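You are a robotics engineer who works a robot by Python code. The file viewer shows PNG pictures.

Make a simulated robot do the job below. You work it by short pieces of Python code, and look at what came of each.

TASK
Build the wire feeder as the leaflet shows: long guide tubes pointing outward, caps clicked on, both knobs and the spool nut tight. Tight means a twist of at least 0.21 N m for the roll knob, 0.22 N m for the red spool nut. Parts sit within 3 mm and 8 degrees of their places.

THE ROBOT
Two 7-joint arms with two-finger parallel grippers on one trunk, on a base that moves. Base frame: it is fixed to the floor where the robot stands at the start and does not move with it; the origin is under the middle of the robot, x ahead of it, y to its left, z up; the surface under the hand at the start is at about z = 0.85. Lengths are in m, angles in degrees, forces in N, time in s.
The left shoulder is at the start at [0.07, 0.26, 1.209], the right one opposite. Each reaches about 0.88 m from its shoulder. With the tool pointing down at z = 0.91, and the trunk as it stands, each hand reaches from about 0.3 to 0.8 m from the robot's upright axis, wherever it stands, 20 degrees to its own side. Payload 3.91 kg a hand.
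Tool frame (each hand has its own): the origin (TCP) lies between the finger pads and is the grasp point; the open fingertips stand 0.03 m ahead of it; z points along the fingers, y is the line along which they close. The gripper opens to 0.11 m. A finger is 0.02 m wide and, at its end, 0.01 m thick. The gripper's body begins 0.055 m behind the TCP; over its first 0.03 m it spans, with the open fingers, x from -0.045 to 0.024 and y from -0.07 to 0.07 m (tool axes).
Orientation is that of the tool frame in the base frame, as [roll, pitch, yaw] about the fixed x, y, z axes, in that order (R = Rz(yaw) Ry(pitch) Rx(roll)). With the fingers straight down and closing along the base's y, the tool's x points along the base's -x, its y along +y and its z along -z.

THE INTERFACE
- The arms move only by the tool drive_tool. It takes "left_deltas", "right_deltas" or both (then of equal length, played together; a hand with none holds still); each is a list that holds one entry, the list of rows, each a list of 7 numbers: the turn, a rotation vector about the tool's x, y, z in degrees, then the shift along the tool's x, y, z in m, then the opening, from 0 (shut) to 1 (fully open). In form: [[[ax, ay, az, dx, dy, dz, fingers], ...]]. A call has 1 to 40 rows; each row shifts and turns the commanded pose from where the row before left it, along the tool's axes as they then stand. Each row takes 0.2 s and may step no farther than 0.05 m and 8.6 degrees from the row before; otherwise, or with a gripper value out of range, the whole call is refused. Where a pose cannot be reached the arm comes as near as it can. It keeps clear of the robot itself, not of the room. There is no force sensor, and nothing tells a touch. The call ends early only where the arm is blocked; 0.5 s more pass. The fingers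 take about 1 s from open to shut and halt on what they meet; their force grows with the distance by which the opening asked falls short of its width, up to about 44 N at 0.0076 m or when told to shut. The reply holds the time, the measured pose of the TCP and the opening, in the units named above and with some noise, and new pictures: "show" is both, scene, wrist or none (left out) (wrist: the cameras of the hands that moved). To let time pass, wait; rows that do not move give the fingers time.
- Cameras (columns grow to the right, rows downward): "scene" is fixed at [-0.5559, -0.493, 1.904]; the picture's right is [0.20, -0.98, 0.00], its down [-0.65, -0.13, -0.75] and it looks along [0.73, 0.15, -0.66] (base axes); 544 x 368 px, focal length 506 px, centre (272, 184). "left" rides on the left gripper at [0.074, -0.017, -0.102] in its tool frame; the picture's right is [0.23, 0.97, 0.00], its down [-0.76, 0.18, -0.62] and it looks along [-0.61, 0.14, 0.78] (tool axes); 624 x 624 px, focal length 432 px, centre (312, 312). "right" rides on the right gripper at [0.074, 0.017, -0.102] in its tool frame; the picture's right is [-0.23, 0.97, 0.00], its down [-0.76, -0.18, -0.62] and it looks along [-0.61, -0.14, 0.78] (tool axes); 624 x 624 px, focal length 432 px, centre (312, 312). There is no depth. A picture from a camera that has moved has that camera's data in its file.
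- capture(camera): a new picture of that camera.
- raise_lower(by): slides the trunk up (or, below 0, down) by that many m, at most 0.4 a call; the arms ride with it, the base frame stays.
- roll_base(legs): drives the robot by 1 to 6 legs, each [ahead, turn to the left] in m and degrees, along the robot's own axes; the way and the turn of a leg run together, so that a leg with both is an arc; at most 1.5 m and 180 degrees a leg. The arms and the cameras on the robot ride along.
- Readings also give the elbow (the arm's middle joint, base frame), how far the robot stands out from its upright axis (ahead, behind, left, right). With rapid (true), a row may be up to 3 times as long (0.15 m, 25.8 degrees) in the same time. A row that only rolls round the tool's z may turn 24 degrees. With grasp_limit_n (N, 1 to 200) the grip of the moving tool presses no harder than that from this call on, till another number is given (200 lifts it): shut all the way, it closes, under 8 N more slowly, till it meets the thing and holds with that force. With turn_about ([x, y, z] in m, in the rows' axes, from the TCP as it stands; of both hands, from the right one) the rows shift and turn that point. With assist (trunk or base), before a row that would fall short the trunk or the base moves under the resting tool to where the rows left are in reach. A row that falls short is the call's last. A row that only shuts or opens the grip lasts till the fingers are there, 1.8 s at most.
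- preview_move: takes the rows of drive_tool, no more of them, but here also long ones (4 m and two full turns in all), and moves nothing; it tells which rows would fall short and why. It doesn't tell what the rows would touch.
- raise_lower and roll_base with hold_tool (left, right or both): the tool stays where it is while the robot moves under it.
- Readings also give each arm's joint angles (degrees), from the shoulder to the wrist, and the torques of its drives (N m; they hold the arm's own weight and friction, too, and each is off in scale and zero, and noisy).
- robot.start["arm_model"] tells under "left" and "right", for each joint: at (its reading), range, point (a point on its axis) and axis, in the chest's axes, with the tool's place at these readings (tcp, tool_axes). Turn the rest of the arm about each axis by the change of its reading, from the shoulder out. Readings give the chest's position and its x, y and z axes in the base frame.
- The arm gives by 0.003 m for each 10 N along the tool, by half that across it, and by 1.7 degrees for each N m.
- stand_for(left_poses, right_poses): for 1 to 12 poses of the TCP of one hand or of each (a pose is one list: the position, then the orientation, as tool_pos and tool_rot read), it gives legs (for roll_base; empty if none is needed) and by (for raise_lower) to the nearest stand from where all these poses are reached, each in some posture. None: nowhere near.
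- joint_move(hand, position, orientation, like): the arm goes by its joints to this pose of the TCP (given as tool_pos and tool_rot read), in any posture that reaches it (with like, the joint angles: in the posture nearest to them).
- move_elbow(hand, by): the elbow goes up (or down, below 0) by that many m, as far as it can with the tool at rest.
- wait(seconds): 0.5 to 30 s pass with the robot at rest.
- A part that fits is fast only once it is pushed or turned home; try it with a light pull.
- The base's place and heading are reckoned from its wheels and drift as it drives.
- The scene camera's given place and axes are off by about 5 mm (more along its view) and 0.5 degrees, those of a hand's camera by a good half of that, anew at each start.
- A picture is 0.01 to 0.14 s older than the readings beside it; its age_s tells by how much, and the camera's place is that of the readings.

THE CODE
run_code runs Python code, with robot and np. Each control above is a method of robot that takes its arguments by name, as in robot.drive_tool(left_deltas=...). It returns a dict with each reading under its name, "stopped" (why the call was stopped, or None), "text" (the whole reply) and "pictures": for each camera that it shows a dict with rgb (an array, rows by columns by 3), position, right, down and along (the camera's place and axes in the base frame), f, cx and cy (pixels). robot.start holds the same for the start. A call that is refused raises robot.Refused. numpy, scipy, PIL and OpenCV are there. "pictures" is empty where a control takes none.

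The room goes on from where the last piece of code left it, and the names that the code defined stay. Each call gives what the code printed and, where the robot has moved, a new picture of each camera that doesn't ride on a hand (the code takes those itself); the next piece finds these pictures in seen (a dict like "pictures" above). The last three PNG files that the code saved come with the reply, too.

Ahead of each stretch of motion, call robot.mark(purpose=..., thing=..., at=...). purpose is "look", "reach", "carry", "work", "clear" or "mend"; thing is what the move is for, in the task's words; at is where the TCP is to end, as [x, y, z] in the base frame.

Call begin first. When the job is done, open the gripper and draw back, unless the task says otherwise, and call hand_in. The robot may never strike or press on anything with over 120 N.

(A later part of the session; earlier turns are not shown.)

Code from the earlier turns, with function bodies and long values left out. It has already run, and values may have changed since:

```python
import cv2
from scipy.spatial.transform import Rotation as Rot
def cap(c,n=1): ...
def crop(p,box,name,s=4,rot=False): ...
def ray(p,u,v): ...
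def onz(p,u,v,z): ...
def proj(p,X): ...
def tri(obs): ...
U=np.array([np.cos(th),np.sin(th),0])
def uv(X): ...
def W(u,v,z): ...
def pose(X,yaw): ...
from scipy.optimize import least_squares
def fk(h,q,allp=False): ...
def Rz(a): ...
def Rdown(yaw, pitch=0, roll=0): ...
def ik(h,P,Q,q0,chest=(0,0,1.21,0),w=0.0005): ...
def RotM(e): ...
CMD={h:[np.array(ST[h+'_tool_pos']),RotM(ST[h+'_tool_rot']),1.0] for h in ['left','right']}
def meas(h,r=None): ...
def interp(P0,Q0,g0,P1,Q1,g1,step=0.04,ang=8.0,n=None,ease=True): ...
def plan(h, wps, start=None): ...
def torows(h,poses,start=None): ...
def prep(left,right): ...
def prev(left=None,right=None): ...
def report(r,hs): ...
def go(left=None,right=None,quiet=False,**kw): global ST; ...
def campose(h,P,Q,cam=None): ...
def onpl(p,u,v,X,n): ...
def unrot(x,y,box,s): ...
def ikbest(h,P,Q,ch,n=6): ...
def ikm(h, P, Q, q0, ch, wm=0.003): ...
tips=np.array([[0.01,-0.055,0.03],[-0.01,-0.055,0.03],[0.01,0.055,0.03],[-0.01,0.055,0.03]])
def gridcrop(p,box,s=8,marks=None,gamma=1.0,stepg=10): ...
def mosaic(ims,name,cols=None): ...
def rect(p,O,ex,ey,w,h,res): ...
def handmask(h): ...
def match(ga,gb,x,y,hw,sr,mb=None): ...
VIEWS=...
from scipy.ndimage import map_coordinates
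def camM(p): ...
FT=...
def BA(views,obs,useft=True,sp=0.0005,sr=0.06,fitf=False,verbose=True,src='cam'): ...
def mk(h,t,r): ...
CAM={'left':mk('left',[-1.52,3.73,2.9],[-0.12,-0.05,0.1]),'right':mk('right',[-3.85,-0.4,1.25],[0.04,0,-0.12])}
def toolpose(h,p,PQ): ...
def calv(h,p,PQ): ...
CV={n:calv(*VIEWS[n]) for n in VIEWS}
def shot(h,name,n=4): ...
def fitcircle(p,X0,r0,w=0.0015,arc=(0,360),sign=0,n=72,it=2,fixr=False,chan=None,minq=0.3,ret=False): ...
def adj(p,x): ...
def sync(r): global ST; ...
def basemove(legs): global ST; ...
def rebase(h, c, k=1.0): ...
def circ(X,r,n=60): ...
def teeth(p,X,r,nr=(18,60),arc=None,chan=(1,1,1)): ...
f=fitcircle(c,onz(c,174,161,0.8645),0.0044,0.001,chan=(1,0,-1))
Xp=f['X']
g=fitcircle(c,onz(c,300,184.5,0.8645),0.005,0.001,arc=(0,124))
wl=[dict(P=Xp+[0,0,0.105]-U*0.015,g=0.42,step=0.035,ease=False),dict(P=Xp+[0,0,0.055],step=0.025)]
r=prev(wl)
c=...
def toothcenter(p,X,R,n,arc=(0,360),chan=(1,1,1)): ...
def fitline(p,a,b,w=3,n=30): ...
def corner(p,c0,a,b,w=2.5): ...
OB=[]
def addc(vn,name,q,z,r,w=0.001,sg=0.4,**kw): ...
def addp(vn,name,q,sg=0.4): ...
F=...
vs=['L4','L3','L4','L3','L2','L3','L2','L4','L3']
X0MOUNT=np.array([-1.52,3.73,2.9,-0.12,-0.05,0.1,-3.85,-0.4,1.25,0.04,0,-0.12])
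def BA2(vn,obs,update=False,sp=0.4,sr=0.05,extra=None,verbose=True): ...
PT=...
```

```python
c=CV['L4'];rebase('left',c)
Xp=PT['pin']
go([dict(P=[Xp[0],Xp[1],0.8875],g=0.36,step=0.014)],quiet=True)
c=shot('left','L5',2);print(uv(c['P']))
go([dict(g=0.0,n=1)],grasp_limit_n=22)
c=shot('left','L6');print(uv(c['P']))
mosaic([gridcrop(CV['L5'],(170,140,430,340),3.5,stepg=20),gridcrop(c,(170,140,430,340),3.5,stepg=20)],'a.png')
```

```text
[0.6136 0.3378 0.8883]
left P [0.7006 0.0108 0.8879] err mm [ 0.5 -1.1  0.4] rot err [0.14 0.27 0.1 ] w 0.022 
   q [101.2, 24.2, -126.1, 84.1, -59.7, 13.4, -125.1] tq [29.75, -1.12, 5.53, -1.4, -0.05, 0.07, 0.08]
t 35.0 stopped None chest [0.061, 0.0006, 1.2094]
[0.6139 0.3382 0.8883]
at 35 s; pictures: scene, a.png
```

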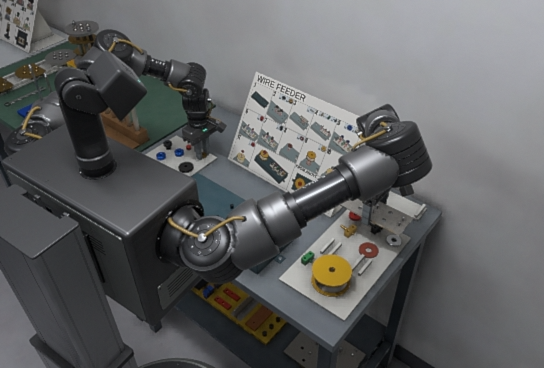

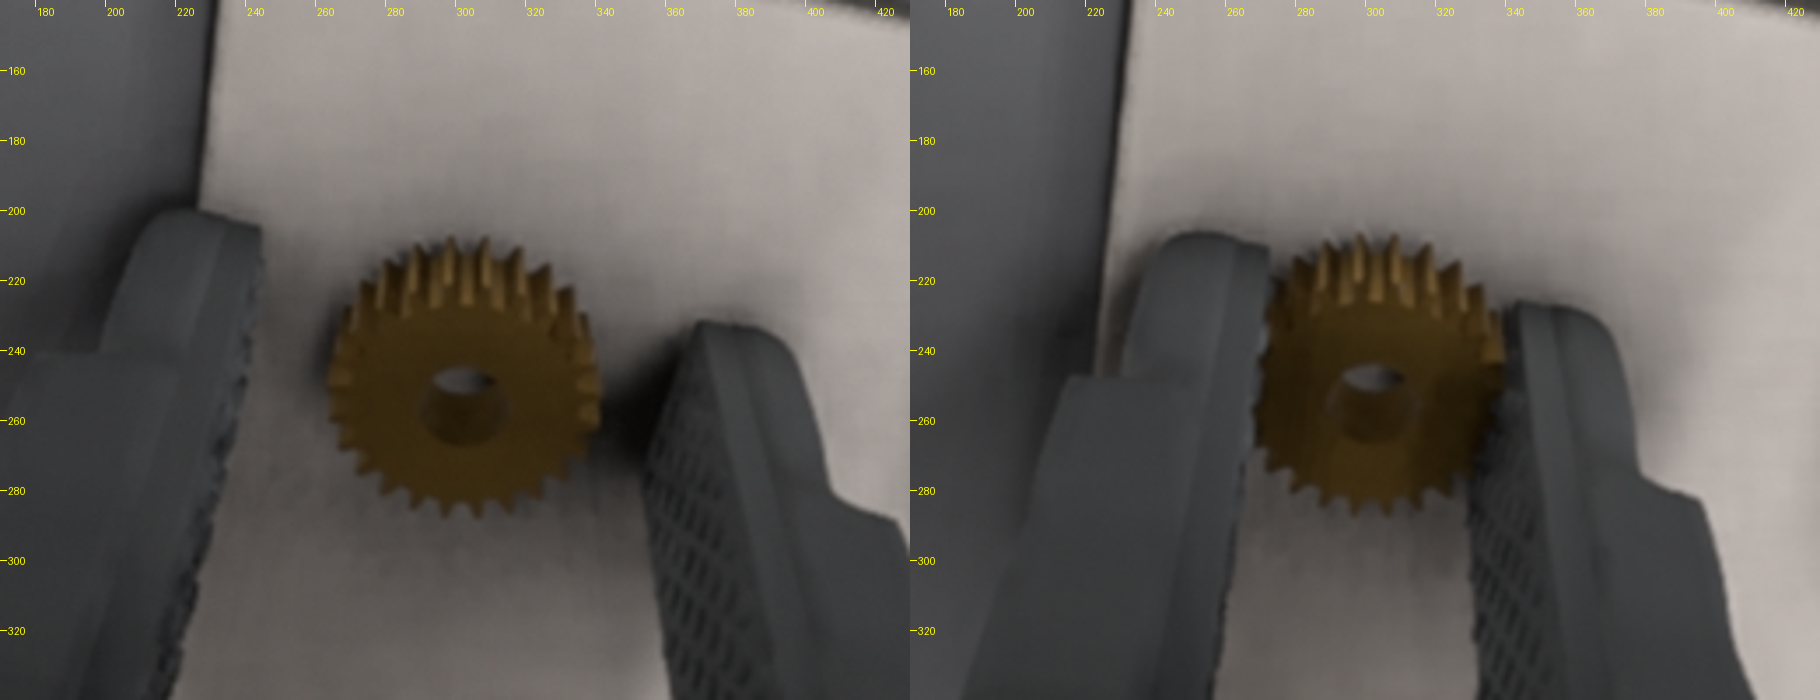

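```python
def spline(h,pts,Q1=None,g1=None,step=0.04,ang=8.0,rot=(0.0,1.0),grange=(0,1),n=None,yaw=None):
    # smooth path through pts (rounded corners), turning on the way
    P0,Q0,g0=CMD[h];Q1=Q0 if Q1 is None else Q1;g1=g0 if g1 is None else g1
    A=np.array([P0]+[np.array(p,float) for p in pts])
    for it in range(3):
        if len(A)<3: break
        B=[A[0]]
        for i in range(len(A)-1):
            if i>0: B.append(A[i]*0.75+A[i+1]*0.25)
            if i<len(A)-2: B.append(A[i]*0.25+A[i+1]*0.75)
        B.append(A[-1]);A=np.array(B)
    d=np.r_[0,np.cumsum(np.linalg.norm(np.diff(A,axis=0),axis=1))]
    rv=Rot.from_matrix(Q0.T@Q1).as_rotvec();a=np.degrees(np.linalg.norm(rv))
    if yaw is not None: rv=np.array([0,0,-np.radians(yaw)]);a=abs(yaw)
    if n is None: n=int(np.ceil(max(d[-1]/step+1.3,a/ang/(rot[1]-rot[0])+0.3,2)))
    w=np.ones(n)
    if n>=4: w[0]=0.35;w[-1]=0.35
    if n>=8: w[1]=0.8;w[-2]=0.8
    s=np.cumsum(w)/w.sum();out=[]
    for k,t in enumerate(s):
        tt=(k+1)/n
        P=np.array([np.interp(t*d[-1],d,A[:,j]) for j in range(3)])
        tr=np.clip((tt-rot[0])/(rot[1]-rot[0]),0,1);tg=np.clip((tt-grange[0])/(grange[1]-grange[0]),0,1)
        out.append((P,Q0@Rot.from_rotvec(rv*tr).as_matrix(),g0+(g1-g0)*tg))
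    return out
def run(left=None,right=None,**kw):
    r=prev(left,right)
    if 'every row' not in r['text']: raise RuntimeError('not in reach')
    return go(left,right,**kw)
YG=201.7
robot.mark(purpose='carry',thing='the brass gear',at=W(0.425,-0.022,0.925).tolist())
P=CMD['left'][0]
run(spline('left',[P+[0,0,0.08],W(0.56,0.22,1.02),W(0.47,0.07,1.02)],Rdown(YG),rot=(0.1,1)))
c=shot('left','L7');gridcrop(c,(0,0,624,430),2.6,stepg=50).save('a.png')
```

```text
20 rows: every row is in reach
left P [ 0.4493 -0.1601  1.0202] err mm [ 1.5 -1.3  0.2] rot err [0.06 0.13 0.1 ] w 0.022 
   q [113.2, 0.6, -103.2, 109.7, -70.0, 17.6, 64.1] tq [24.31, 1.99, 6.84, -2.21, -0.13, 0.16, 0.0]
t 39.4 stopped None chest [0.0609, -0.0008, 1.2084]
at 39 s; pictures: scene, a.png
```

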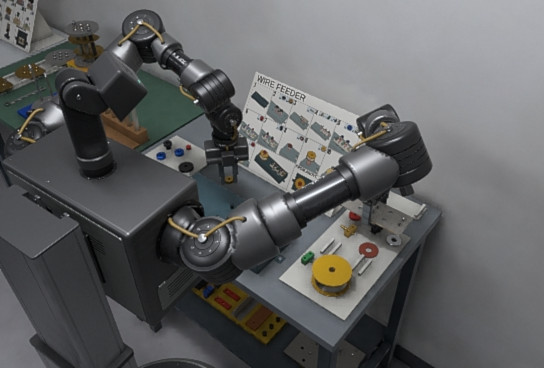

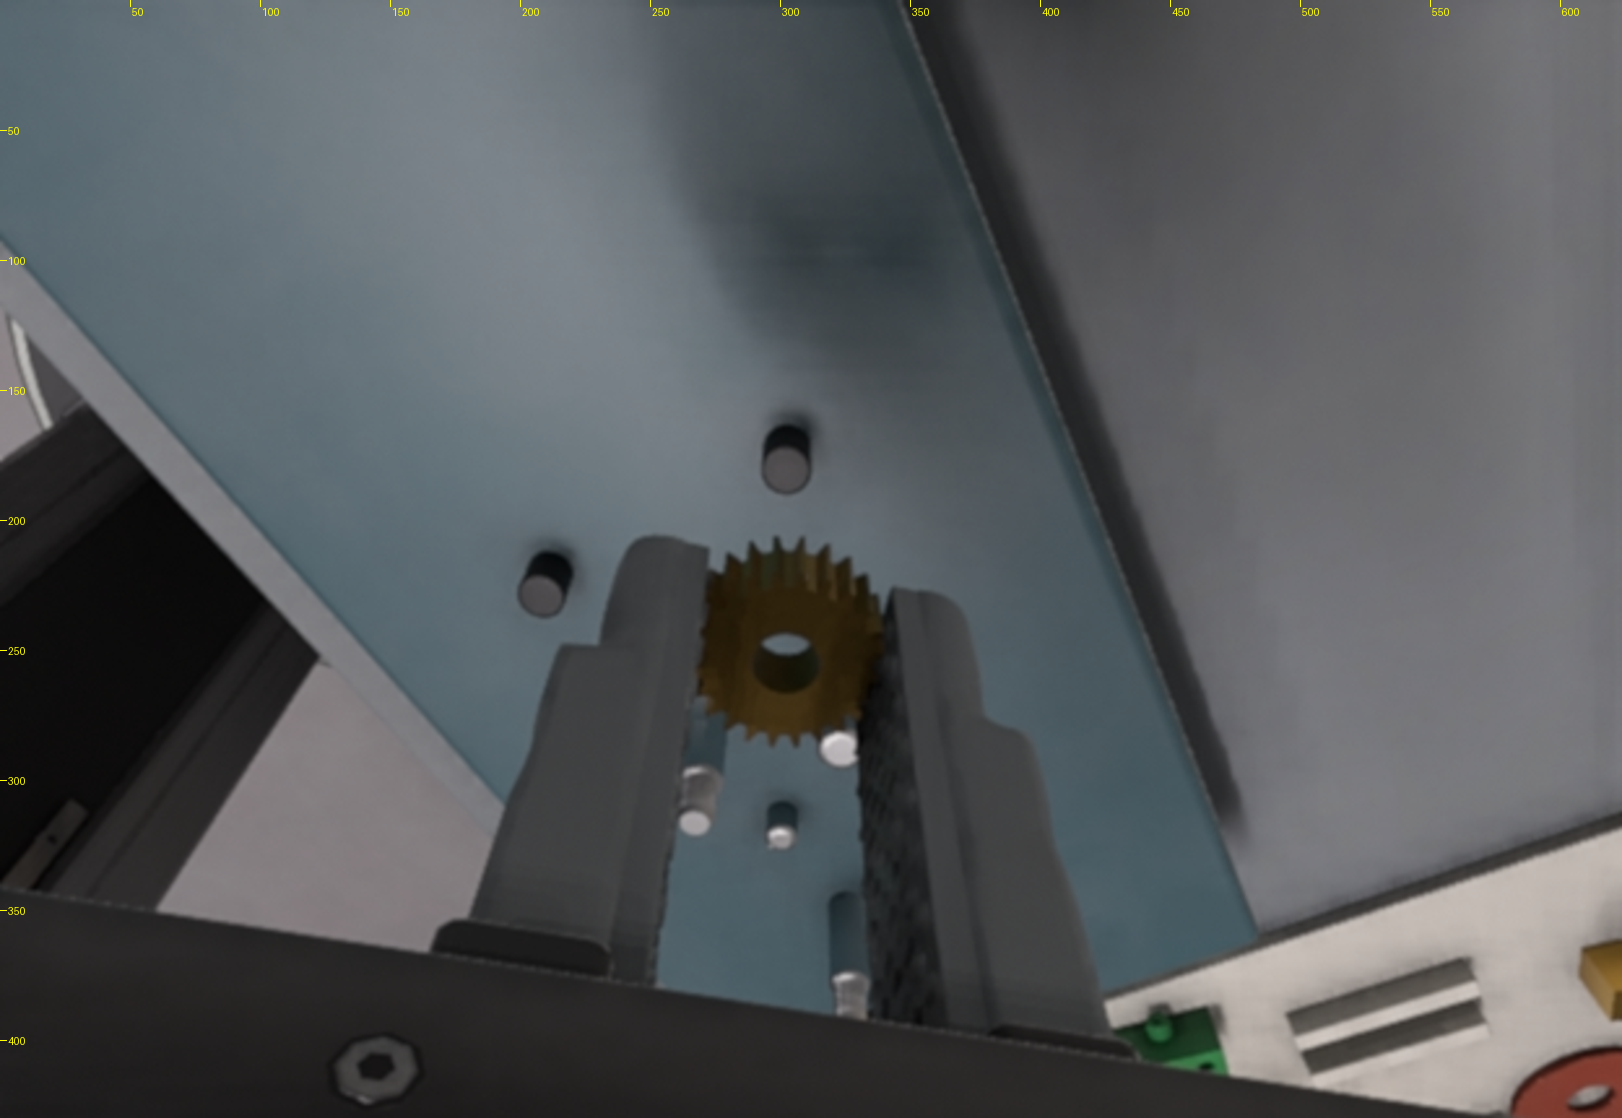

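```python
print(uv(onz(c,300,322,0.90)),uv(onz(c,302,180.5,0.90)),uv(onz(c,208,229,0.90)),'L0 posts',uv(onz(CV['L0'],78.5,103,0.90)),uv(onz(CV['L0'],54.5,149,0.90)))
print(uv(onz(c,267,316.5,0.94)),uv(onz(c,322.5,288,0.935)))
Xs=onz(c,300,322,0.90)
rebase('left',c)
run(spline('left',[[Xs[0],Xs[1],1.015]],step=0.03))
c=shot('left','L8');gridcrop(c,(0,0,624,430),2.6,stepg=50).save('a.png')
```

```text
[ 0.418  -0.0271  0.9   ] [0.4644 0.058  0.9   ] [0.4041 0.0571 0.9   ] L0 posts [0.4133 0.0535 0.9   ] [0.4718 0.0526 0.9   ]
[0.4206 0.0139 0.94  ] [0.4539 0.014  0.935 ]
6 rows: every row is in reach
left P [ 0.3567 -0.2221  1.0163] err mm [ 0.4 -2.   1.3] rot err [ 0.06  0.13 -0.  ] w 0.022 
   q [113.1, -14.4, -98.8, 104.9, -70.0, 17.9, 75.1] tq [21.69, 3.46, 6.23, -1.73, -0.07, 0.03, -0.01]
t 41.1 stopped None chest [0.0619, -0.0001, 1.2096]
at 41 s; pictures: scene, a.png
```

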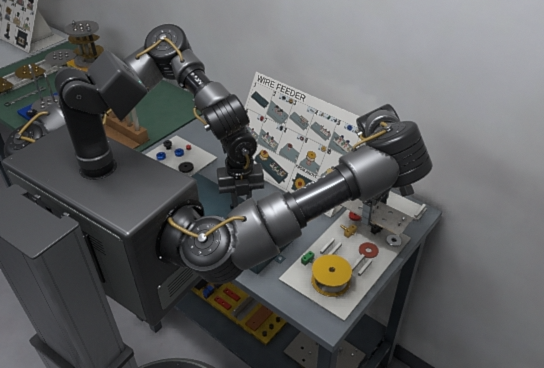

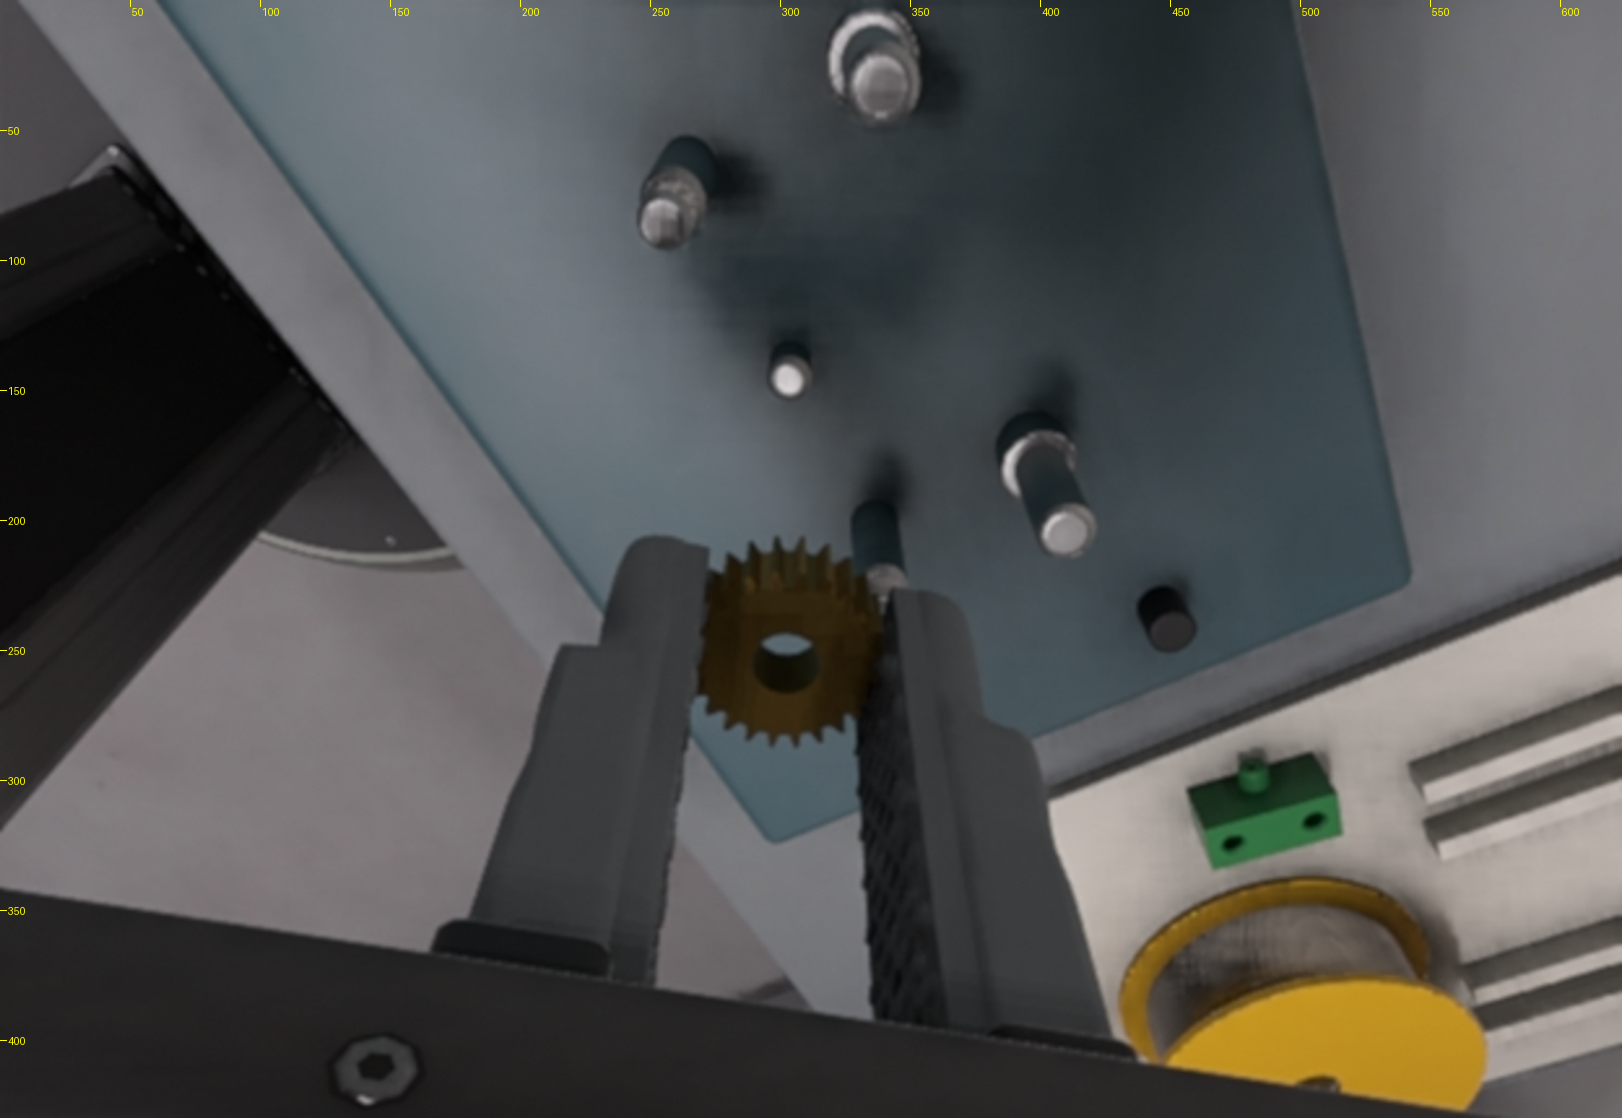

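```python
def zc(vn,q,hw=22,s=9,marks=None,gamma=0.8): 
    q=np.array(q,float);return gridcrop(CV[vn],tuple(int(x) for x in np.r_[q-hw,q+hw]),s,marks,gamma)
mosaic([zc('L7',(300,318)),zc('L7',(268,305)),zc('L7',(322,286)),zc('L7',(302,177)),zc('L7',(209,225)),zc('L8',(303,143)),zc('L8',(258,76)),zc('L8',(337,28)),zc('L8',(407,197)),zc('L8',(449,238))],'a.png',5)
for n,a,b in [('ps',(300.3,322),(303.3,145.8)),('dL',(267,316.5),(254.5,85)),('iL',(322.5,288),(339,34))]:
    X,e=tri([(CV['L7'],*a),(CV['L8'],*b)]);print(n,uv(X),e)
```

```text
ps [ 0.4213 -0.0222  0.907 ] [array([0.5, 0.1]), array([-0.7,  0. ])]
dL [0.4213 0.0144 0.9409] [array([0.5, 0. ]), array([-0.8,  0. ])]
iL [0.4548 0.0143 0.936 ] [array([1.3, 0.1]), array([-1.9, -0.1])]
at 41 s; pictures: a.png
```

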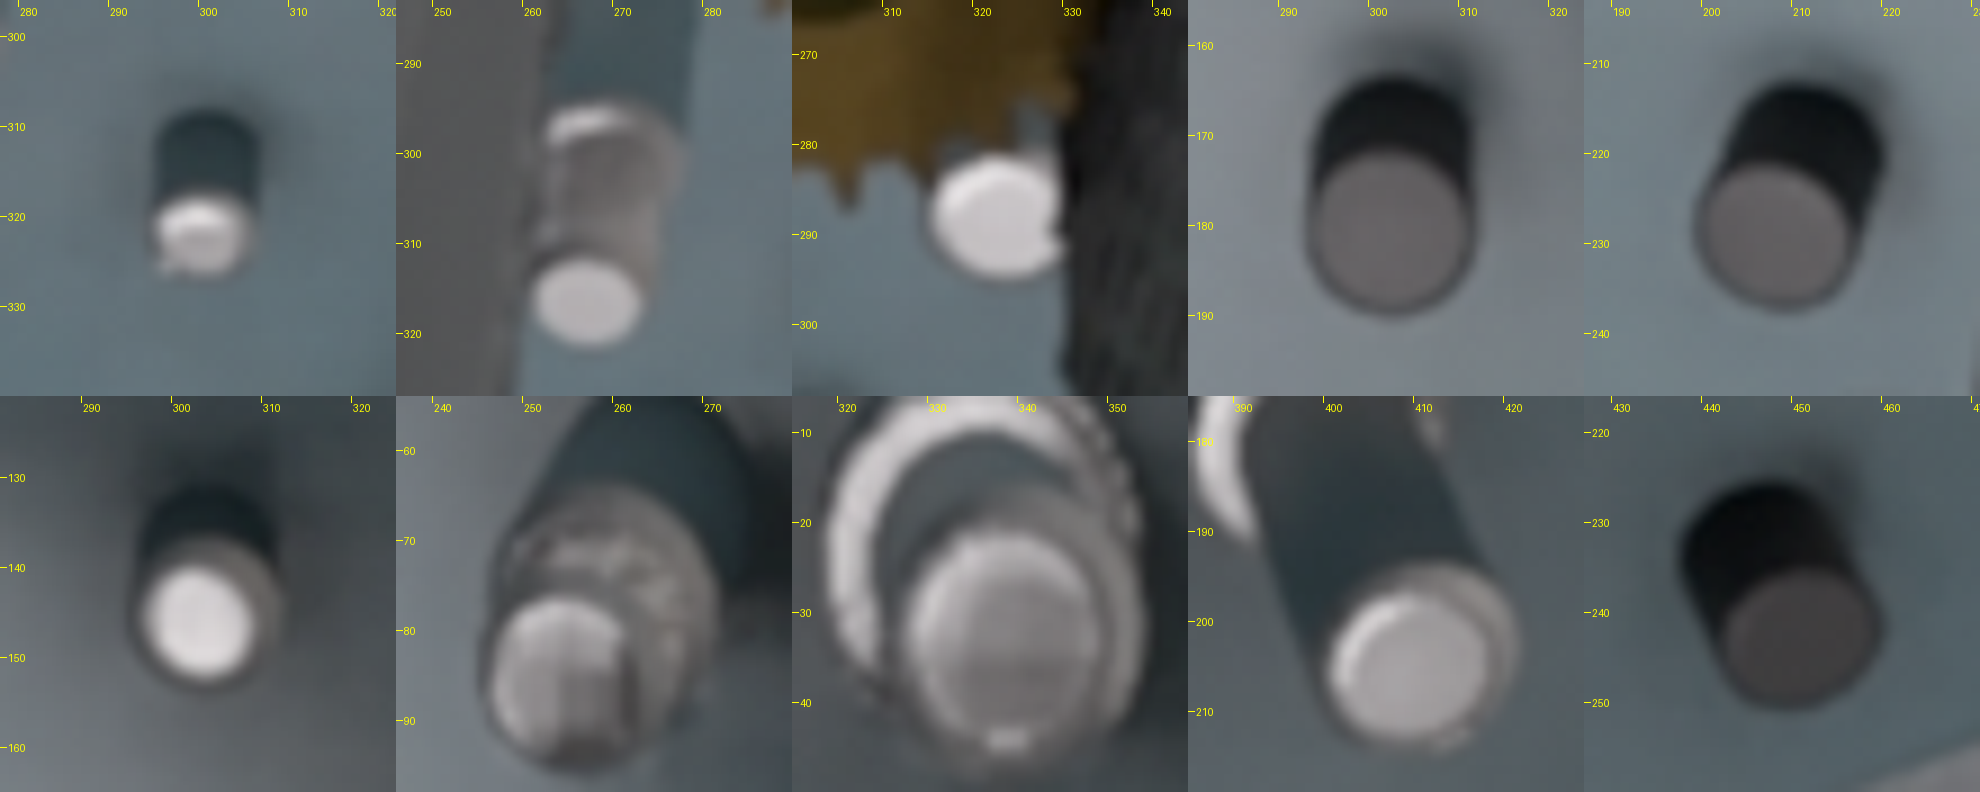

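```python
def toolcam(h,rgb):
    c=campose(h,np.zeros(3),np.eye(3),CAM);c['rgb']=rgb;c['h']=h;return c
def inhand(vn,q,zt,r,w=0.0006,**kw):
    p=CV[vn];tc=toolcam(p['h'],p['rgb']);f=fitcircle(tc,onz(tc,*q,zt),r,w,**kw)
    print('in hand',(f['X']*1e3).round(2),'d',round(f['r']*2e3,2),'mad',round(f['mad'],2),f['n']);return f
F=[addc('L7','ps',(300.3,322.3),0.907,0.0027,0.0005,arc=(110,290),fixr=True,sign=-1),addc('L8','ps',(303.2,146),0.907,0.0027,0.0005,sign=-1),
addc('L7','dL',(267.3,316.6),0.941,0.0028,0.0005,sign=-1),addc('L8','dL',(254.7,85),0.941,0.0028,0.0005,sign=-1,fixr=True),
addc('L7','iL',(323,288.5),0.936,0.0036,0.0005,sign=-1,fixr=True),addc('L8','iL',(338.7,33),0.936,0.0036,0.0005,sign=-1),
addc('L8','iR',(409.6,205.2),0.936,0.0036,0.0005,sign=-1),addc('L8','pFR',(451.4,243),0.906,0.005,0.0006),addc('L7','pFL',(302.3,180.8),0.906,0.005,0.0006),addc('L7','pNL',(208,229.4),0.906,0.005,0.0006)]
vs=['L7','L8','L7','L8','L7','L8','L8','L8','L7','L7']
mosaic([zc(v,f['uv'],18,10,[f['E'],f['uv']]) for v,f in zip(vs,F)],'a.png',5)
print('shaft foot',uv(tri([(CV['L7'],301.2,308),(CV['L8'],304.2,130.8)])[0]))
zt=CV['L6']['P'][2]-0.8653
fh=inhand('L8',(302.3,254.5),zt,0.0042);fh7=inhand('L7',(302.3,254.5),zt,0.0042)
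tc=toolcam('left',CV['L8']['rgb'])
gridcrop(CV['L8'],(260,200,345,295),10,[fh['E'],proj(tc,circ(fh['X'],0.013)),proj(tc,circ(fh['X']+[0,0,0.010],0.013)),proj(tc,circ(fh['X']+[0,0,0.010],0.0042))],0.5).save('b.png')
```

```text
L7 ps [ 0.4207 -0.0227  0.907 ] d 5.4 mad 0.08 64
L8 ps [ 0.4215 -0.0225  0.907 ] d 5.31 mad 0.09 70
L7 dL [0.4212 0.0145 0.941 ] d 6.2 mad 0.05 72
L8 dL [0.4215 0.0142 0.941 ] d 5.6 mad 0.09 48
L7 iL [0.4544 0.0148 0.936 ] d 7.2 mad 0.1 49
L8 iL [0.4554 0.0142 0.936 ] d 7.1 mad 0.06 71
L8 iR [ 0.4563 -0.0584  0.936 ] d 7.47 mad 0.06 72
L8 pFR [ 0.4693 -0.1062  0.906 ] d 9.98 mad 0.04 71
L7 pFL [0.4656 0.0596 0.906 ] d 9.65 mad 0.06 70
L7 pNL [0.4067 0.0589 0.906 ] d 9.93 mad 0.05 70
shaft foot [ 0.4235 -0.0188  0.8976]
in hand [-0.51  0.31 22.97] d 8.5 mad 0.07 72
in hand [-0.52  0.3  22.97] d 8.49 mad 0.06 72
at 41 s; pictures: a.png, b.png
```

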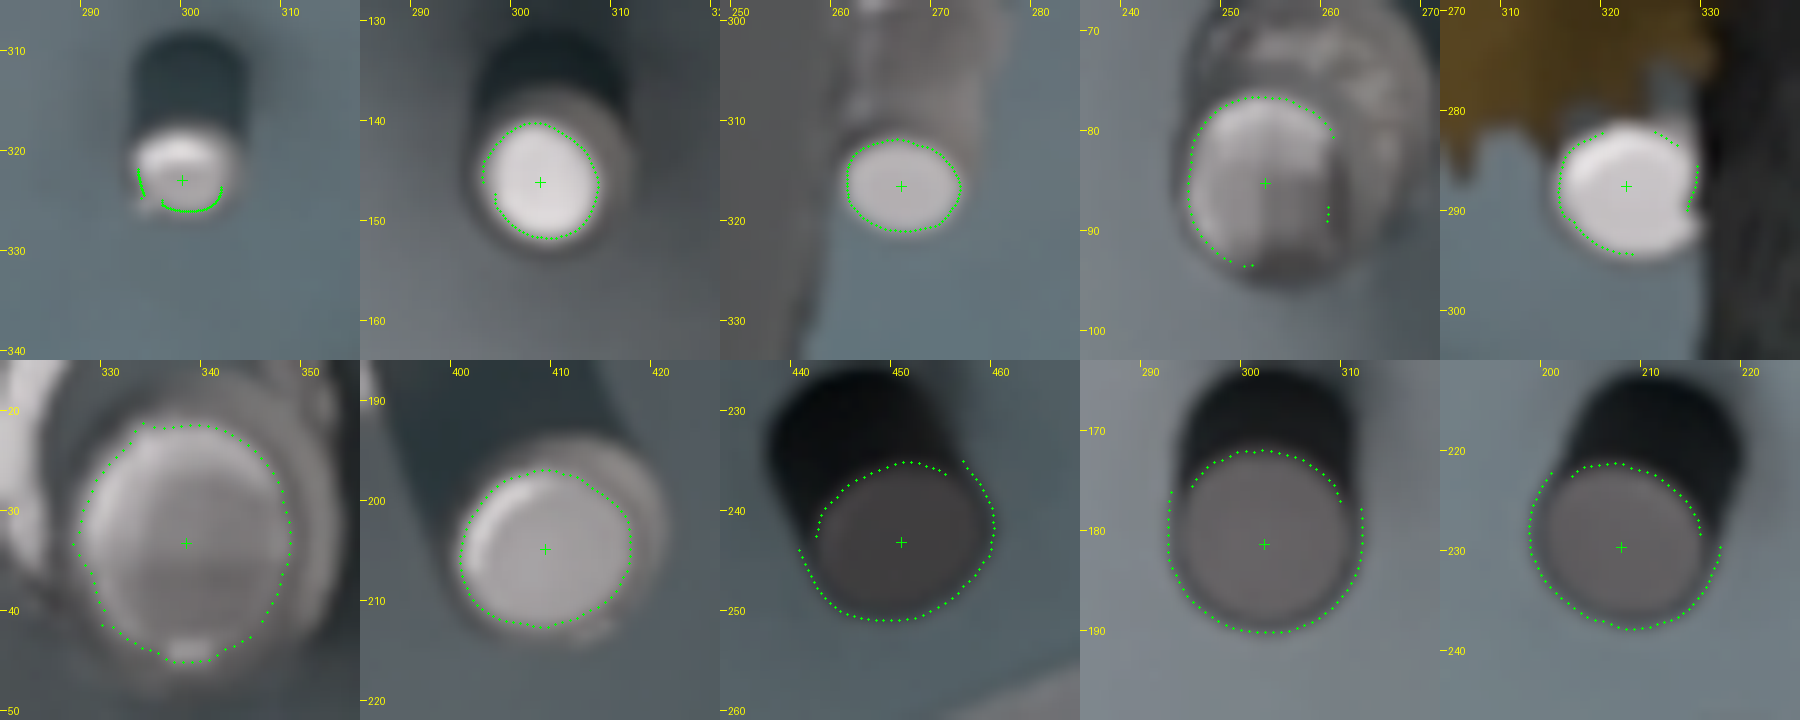

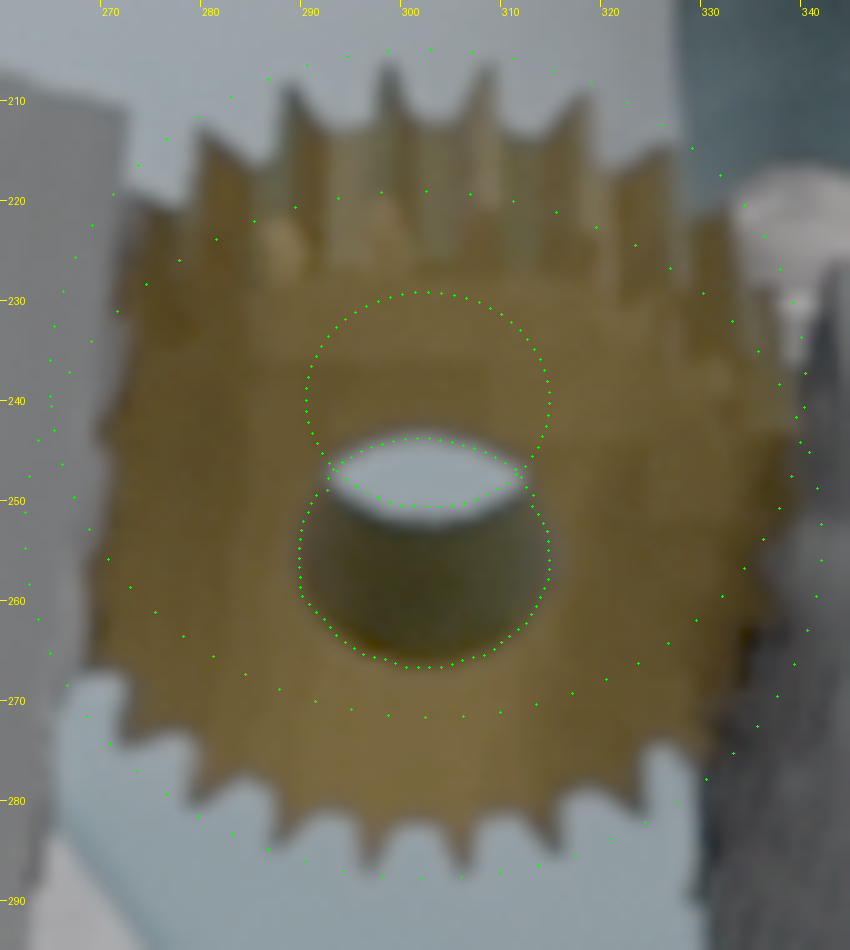

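```python
PT.update(BA2(['L2','L3','L4','L7','L8'],OB,update=True,verbose=False,extra=lambda P:[(P['mFR'][2]-P['mNR'][2])/0.0003,(P['pin'][2]-P['gA'][2])/0.0004]))
print({k:uv(PT[k]) for k in ['ps','dL','iL']})
hp=inhand('L8',(302.3,254.5),zt,0.0042)['X']
def aim(h,c,target,hp,z=None,dz=None):
    # shift of the commanded pose that puts the held point hp over target; returns new command position
    cur=c['P']+c['Q']@hp;P=CMD[h][0].copy();P[:2]+=(np.array(target)-cur)[:2]
    if z is not None: P[2]+=z-c['P'][2]
    if dz is not None: P[2]+=dz
    print('offset mm (u,v,z of held point from target)',(uv(cur-np.array(target))*1e3).round(2))
    return P
P=aim('left',CV['L8'],PT['ps'],hp,z=0.977)
go([dict(P=P,step=0.015)])
c=shot('left','L9')
gridcrop(c,(150,0,520,330),4,[proj(c,PT[k]) for k in ['ps','dL','iL']],stepg=20).save('a.png')
```

```text
{'ps': array([ 0.4215, -0.0219,  0.9085]), 'dL': array([0.4214, 0.0144, 0.9412]), 'iL': array([0.455 , 0.0144, 0.9361])}
in hand [-0.51  0.29 22.97] d 8.5 mad 0.07 72
offset mm (u,v,z of held point from target) [-2.66 -7.16 84.52]
left P [ 0.3607 -0.2163  0.9765] err mm [-1.3 -1.2  0.5] rot err [0.06 0.13 0.1 ] w 0.022 
   q [109.0, -14.7, -103.1, 105.3, -67.8, 13.1, 74.8] tq [22.09, 2.94, 6.37, -1.17, -0.11, 0.01, 0.1]
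t 42.3 stopped None chest [0.0609, -0.0001, 1.2107]
at 42 s; pictures: scene, a.png
```

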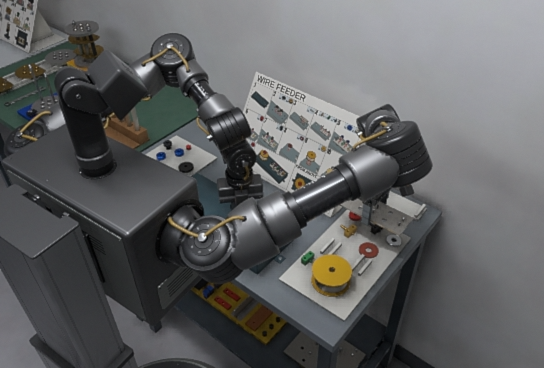

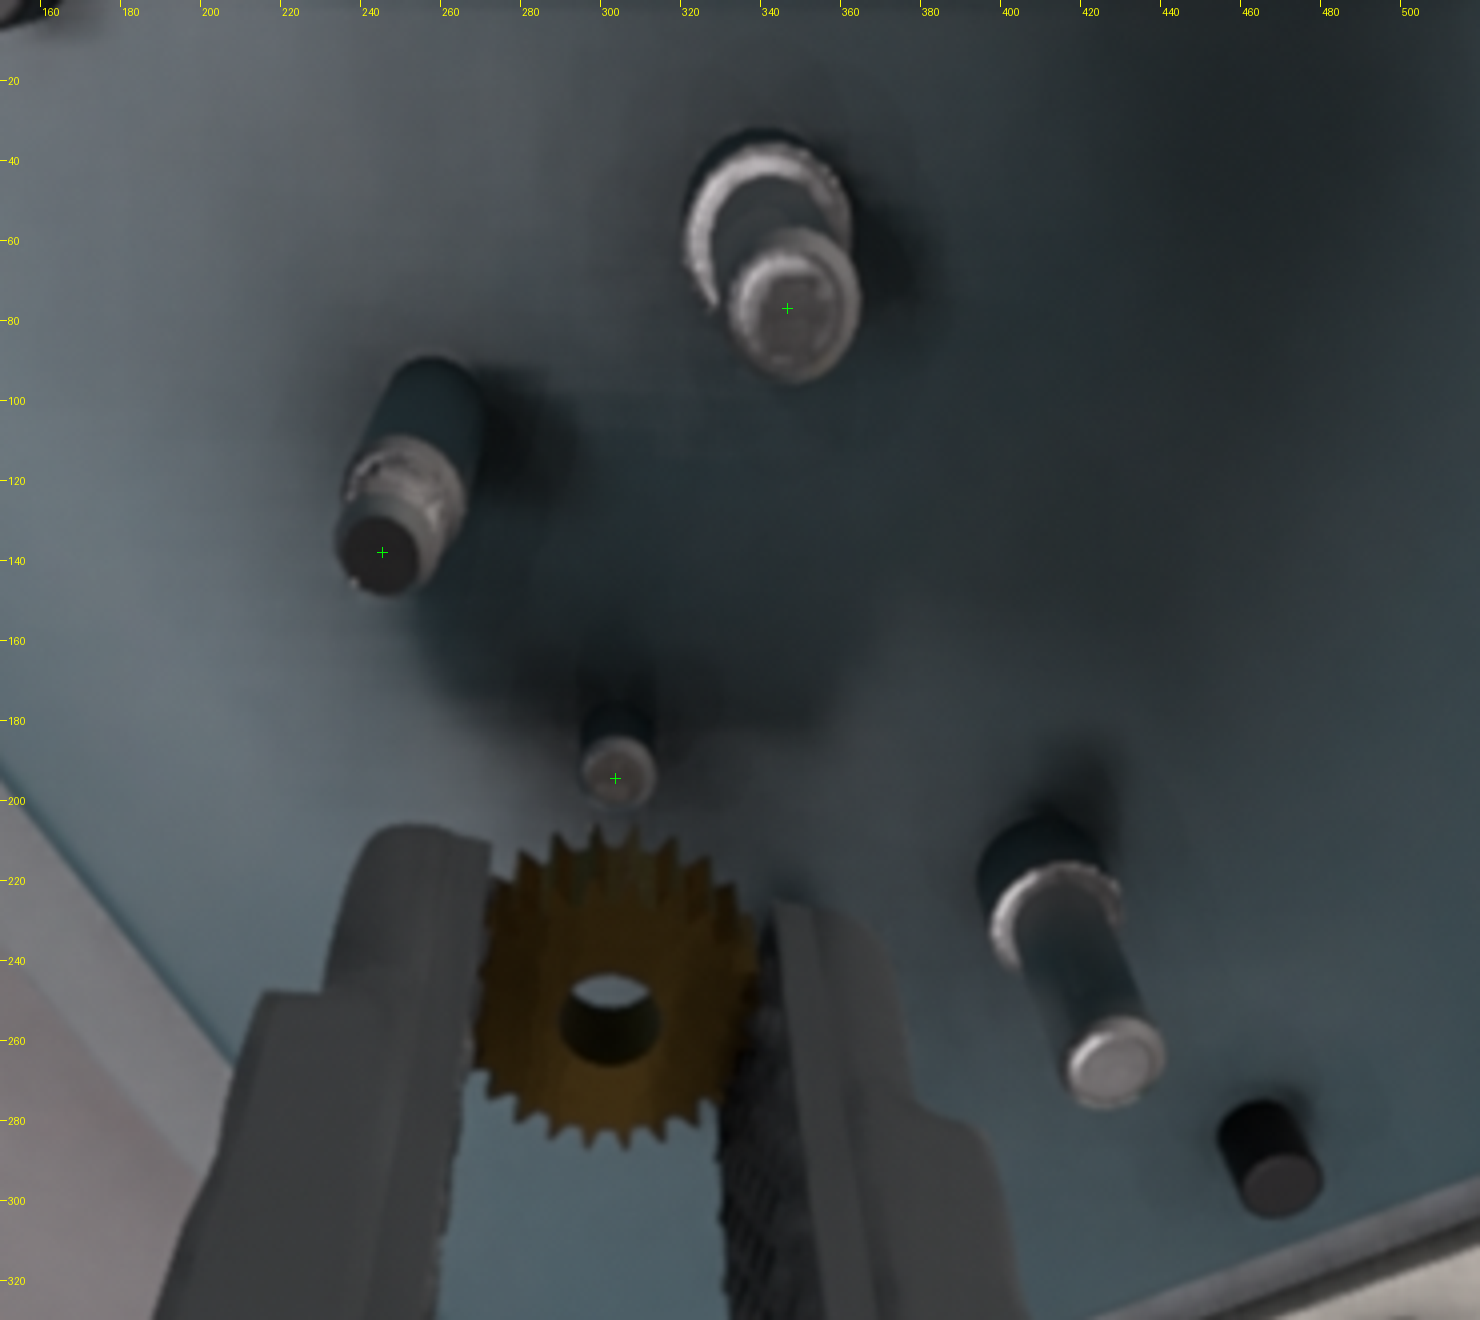

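```python
F=[addc('L9','ps',(304,194.7),0.9085,0.0027,0.0004,fixr=True),addc('L9','dL',(245,139),0.941,0.003,0.0005,sign=1),addc('L9','iL',(347.3,78),0.936,0.0036,0.0005,sign=-1),addc('L9','iR',(427.7,266.3),0.936,0.0036,0.0005,sign=-1),addc('L9','pFR',(470.3,296.3),0.906,0.005,0.0006)]
EX=lambda P:[(P['mFR'][2]-P['mNR'][2])/0.0003,(P['pin'][2]-P['gA'][2])/0.0004,(P['iL'][2]-P['iR'][2])/0.0002]
PT.update(BA2(['L2','L3','L4','L7','L8','L9'],OB,update=True,extra=EX))
hp=inhand('L9',(302.3,254.5),zt,0.0042)['X']
P=aim('left',CV['L9'],PT['ps'],hp,z=0.9465)
go([dict(P=P,step=0.012)])
c=shot('left','L10')
mosaic([zc('L9',f['uv'],20,9,[f['E'],f['uv']]) for f in F],'b.png',5)
gridcrop(c,(150,20,540,370),4,[proj(c,PT[k]) for k in ['ps','dL','iL','iR','pFR']],stepg=20).save('a.png')
```

```text
L9 ps [ 0.4217 -0.022   0.9085] d 5.4 mad 0.12 60
L9 dL [0.421  0.0141 0.941 ] d 5.82 mad 0.03 68
L9 iL [0.4549 0.0143 0.936 ] d 6.98 mad 0.04 54
L9 iR [ 0.4558 -0.0582  0.936 ] d 7.4 mad 0.1 61
L9 pFR [ 0.4689 -0.1065  0.906 ] d 9.99 mad 0.06 70
cost 9.0 L [-0.96  3.24  3.46 -0.25 -0.32 -0.01] R [-3.89 -0.37  1.49  0.06  0.   -0.15] [-0.38 -0.07]
 sd [0.36 0.39 0.51 0.12 0.14 0.11 0.34 0.39 0.5  0.12 0.13 0.1 ]
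  L2 [-0.    0.09  0.02  0.01 -0.    0.01] rms 0.24 3
  L3 [-0.03 -0.28 -0.01 -0.01  0.   -0.01] rms 0.06 6
  L4 [ 0.03  0.16 -0.01  0.   -0.    0.  ] rms 0.04 4
  L7 [ 0.16 -0.26  0.13 -0.01 -0.    0.  ] rms 0.32 3
  L8 [-0.26  0.22 -0.14  0.    0.    0.01] rms 0.17 5
  L9 [ 0.08  0.04  0.01 -0.    0.01 -0.  ] rms 0.17 5
   bA [0.5711 0.4098 0.8686] sdz 1.19 maxres 0.01
   dL [0.4212 0.0143 0.9411] sdz 1.29 maxres 0.44
   gA [0.5345 0.3367 0.8658] sdz 1.02 maxres 0.55
   iL [0.455  0.0144 0.936 ] sdz 1.21 maxres 0.64
   iR [ 0.4559 -0.0582  0.936 ] sdz 1.22 maxres 0.09
   mFR [0.6401 0.3004 0.8546] sdz 1.18 maxres 0.18
   mNR [0.3404 0.2966 0.8546] sdz 1.15 maxres 0.07
   pFR [ 0.4688 -0.1043  0.9085] sdz 2.54 maxres 0.1
   pin [0.6125 0.3393 0.8658] sdz 1.07 maxres 0.03
   ps [ 0.4216 -0.022   0.9084] sdz 1.65 maxres 0.33
   rA [0.3966 0.3453 0.8697] sdz 1.38 maxres 0.15
in hand [-0.49  0.33 22.97] d 8.49 mad 0.06 72
offset mm (u,v,z of held point from target) [-0.44 -1.01 45.03]
left P [ 0.362  -0.2152  0.9458] err mm [-0.9 -0.8 -0.3] rot err [0.06 0.13 0.1 ] w 0.022 
   q [105.4, -15.4, -106.0, 104.6, -66.9, 9.5, 74.2] tq [22.33, 2.62, 6.42, -0.7, -0.16, -0.01, 0.05]
t 43.8 stopped None chest [0.0609, 0.0, 1.2107]
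at 44 s; pictures: scene, b.png, a.png
```

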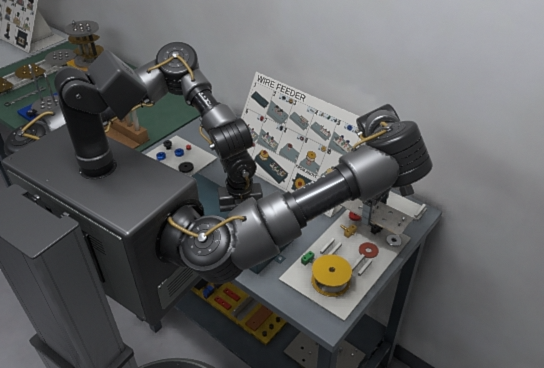

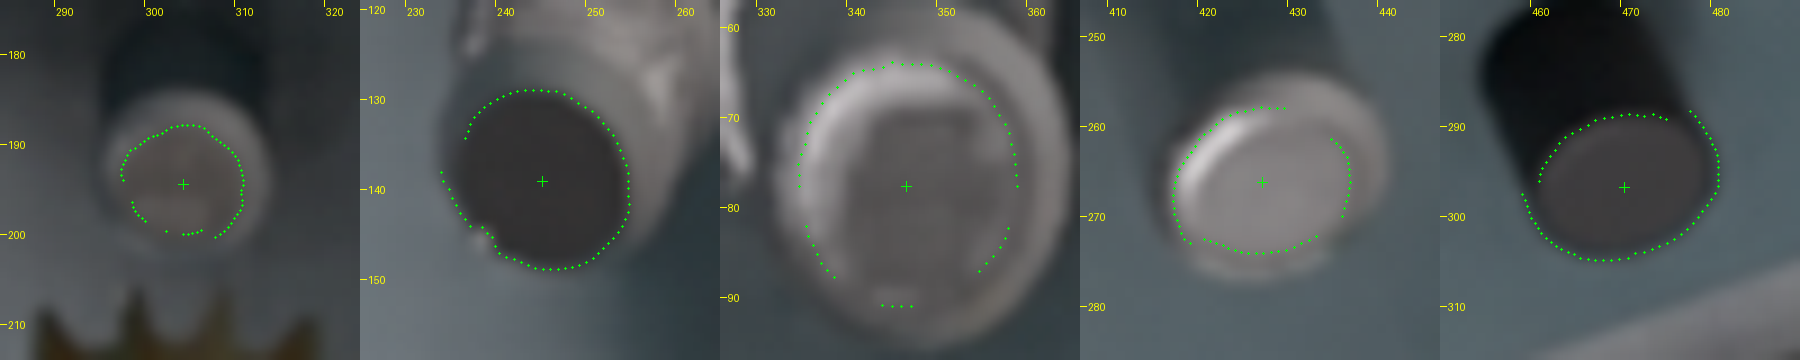

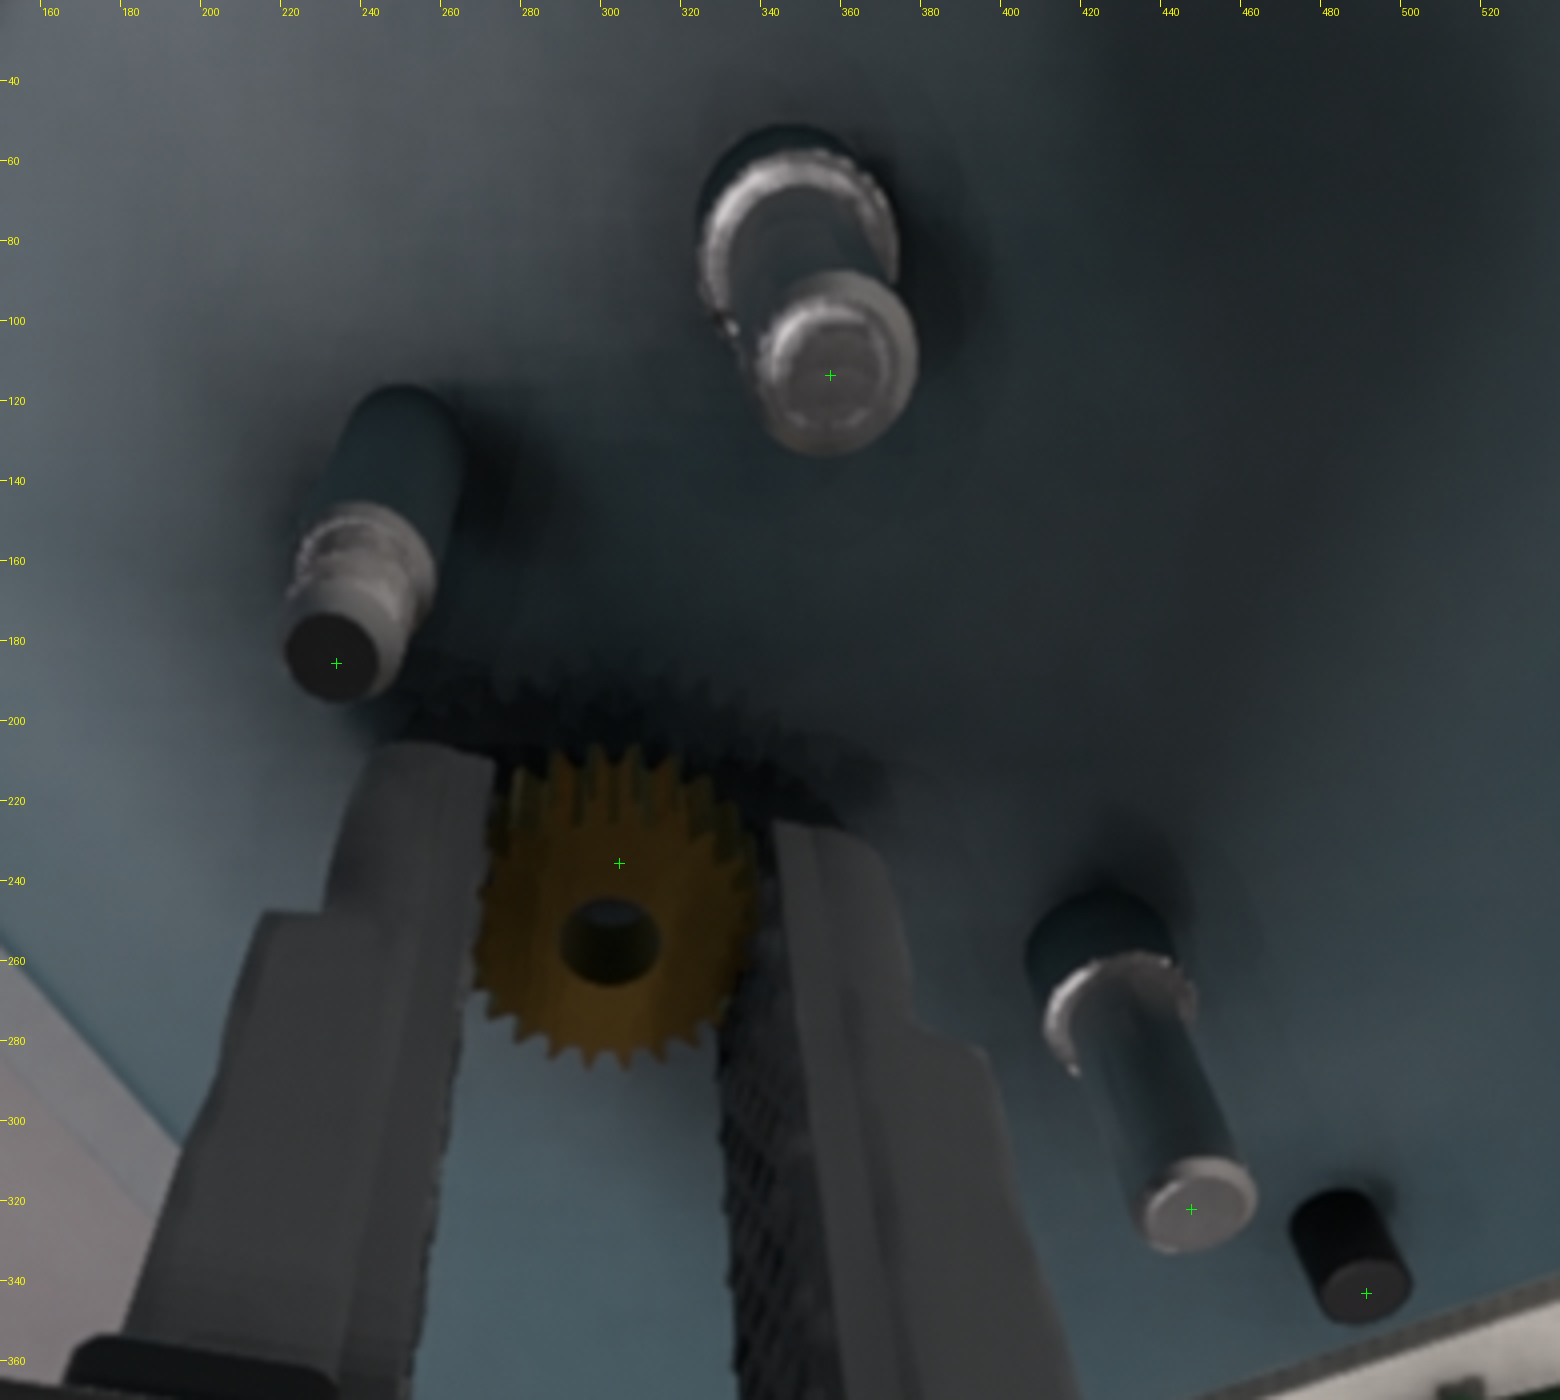

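```python
F=[addc('L10','dL',(232.8,184.3),0.941,0.003,0.0005,sign=1,sg=0.25),addc('L10','iL',(357,112.5),0.936,0.0035,0.0004,sign=-1,sg=0.7),addc('L10','iR',(449,322.5),0.936,0.0036,0.0004,sign=-1,sg=0.6),addc('L10','pFR',(491.5,343),0.9085,0.005,0.0006,sg=0.3)]
PT.update(BA2(['L2','L3','L4','L7','L8','L9','L10'],OB,update=True,extra=EX))
hp=inhand('L10',(302.3,254.5),zt,0.0042)['X']
P=aim('left',CV['L10'],PT['ps'],hp)
mosaic([zc('L10',f['uv'],24,9,[f['E'],f['uv']]) for f in F],'b.png',5)
# height of the base's top from the shaft feet
for z in [0.892,0.894,0.896,0.898]:
    c=CV['L10'];d=(c['position']-PT['dL'])*[1,1,0];d/=np.linalg.norm(d)
    X=PT['dL']+d*0.00475;X[2]=z;print(z,proj(c,X))
```

```text
L10 dL [0.4211 0.0146 0.941 ] d 5.75 mad 0.02 70
L10 iL [0.455  0.0147 0.936 ] d 6.95 mad 0.06 64
L10 iR [ 0.4559 -0.0582  0.936 ] d 7.08 mad 0.1 42
L10 pFR [ 0.4688 -0.1042  0.9085] d 9.8 mad 0.05 69
cost 9.8 L [-1.02  3.31  3.42 -0.22 -0.29 -0.01] R [-3.89 -0.37  1.49  0.06  0.   -0.15] [-0.38 -0.07]
 sd [0.34 0.38 0.5  0.12 0.13 0.1  0.34 0.39 0.5  0.12 0.13 0.1 ]
  L2 [-0.01  0.12  0.03  0.01 -0.    0.01] rms 0.25 3
  L3 [-0.02 -0.26 -0.02 -0.01  0.   -0.01] rms 0.06 6
  L4 [ 0.03  0.13 -0.01  0.   -0.    0.  ] rms 0.04 4
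  L7 [ 0.11 -0.25  0.15 -0.01 -0.    0.  ] rms 0.34 3
  L8 [-0.17  0.33 -0.12  0.01  0.    0.  ] rms 0.16 5
  L9 [ 0.17  0.16  0.09 -0.    0.01 -0.01] rms 0.19 5
  L10 [-0.11 -0.22 -0.11  0.   -0.    0.01] rms 0.12 4
   bA [0.5712 0.4097 0.8686] sdz 1.18 maxres 0.01
   dL [0.4213 0.0145 0.9413] sdz 1.13 maxres 0.48
   gA [0.5346 0.3366 0.8658] sdz 1.02 maxres 0.58
   iL [0.455  0.0146 0.9364] sdz 1.07 maxres 0.66
   iR [ 0.4559 -0.0579  0.9364] sdz 1.07 maxres 0.25
   mFR [0.6401 0.3003 0.8547] sdz 1.17 maxres 0.17
   mNR [0.3406 0.2965 0.8547] sdz 1.15 maxres 0.09
   pFR [ 0.4688 -0.1039  0.9088] sdz 1.48 maxres 0.14
   pin [0.6125 0.3393 0.8658] sdz 1.07 maxres 0.03
   ps [ 0.4217 -0.0217  0.9087] sdz 1.51 maxres 0.34
   rA [0.3968 0.3452 0.8697] sdz 1.38 maxres 0.15
in hand [-0.62  0.36 22.97] d 8.28 mad 0.03 72
offset mm (u,v,z of held point from target) [-0.32  0.33 13.88]
0.892 [258.5993 112.2488]
0.894 [258.0188 113.9007]
0.896 [257.4253 115.5896]
0.898 [256.8184 117.3166]
at 44 s; pictures: none, as the robot has not moved
```

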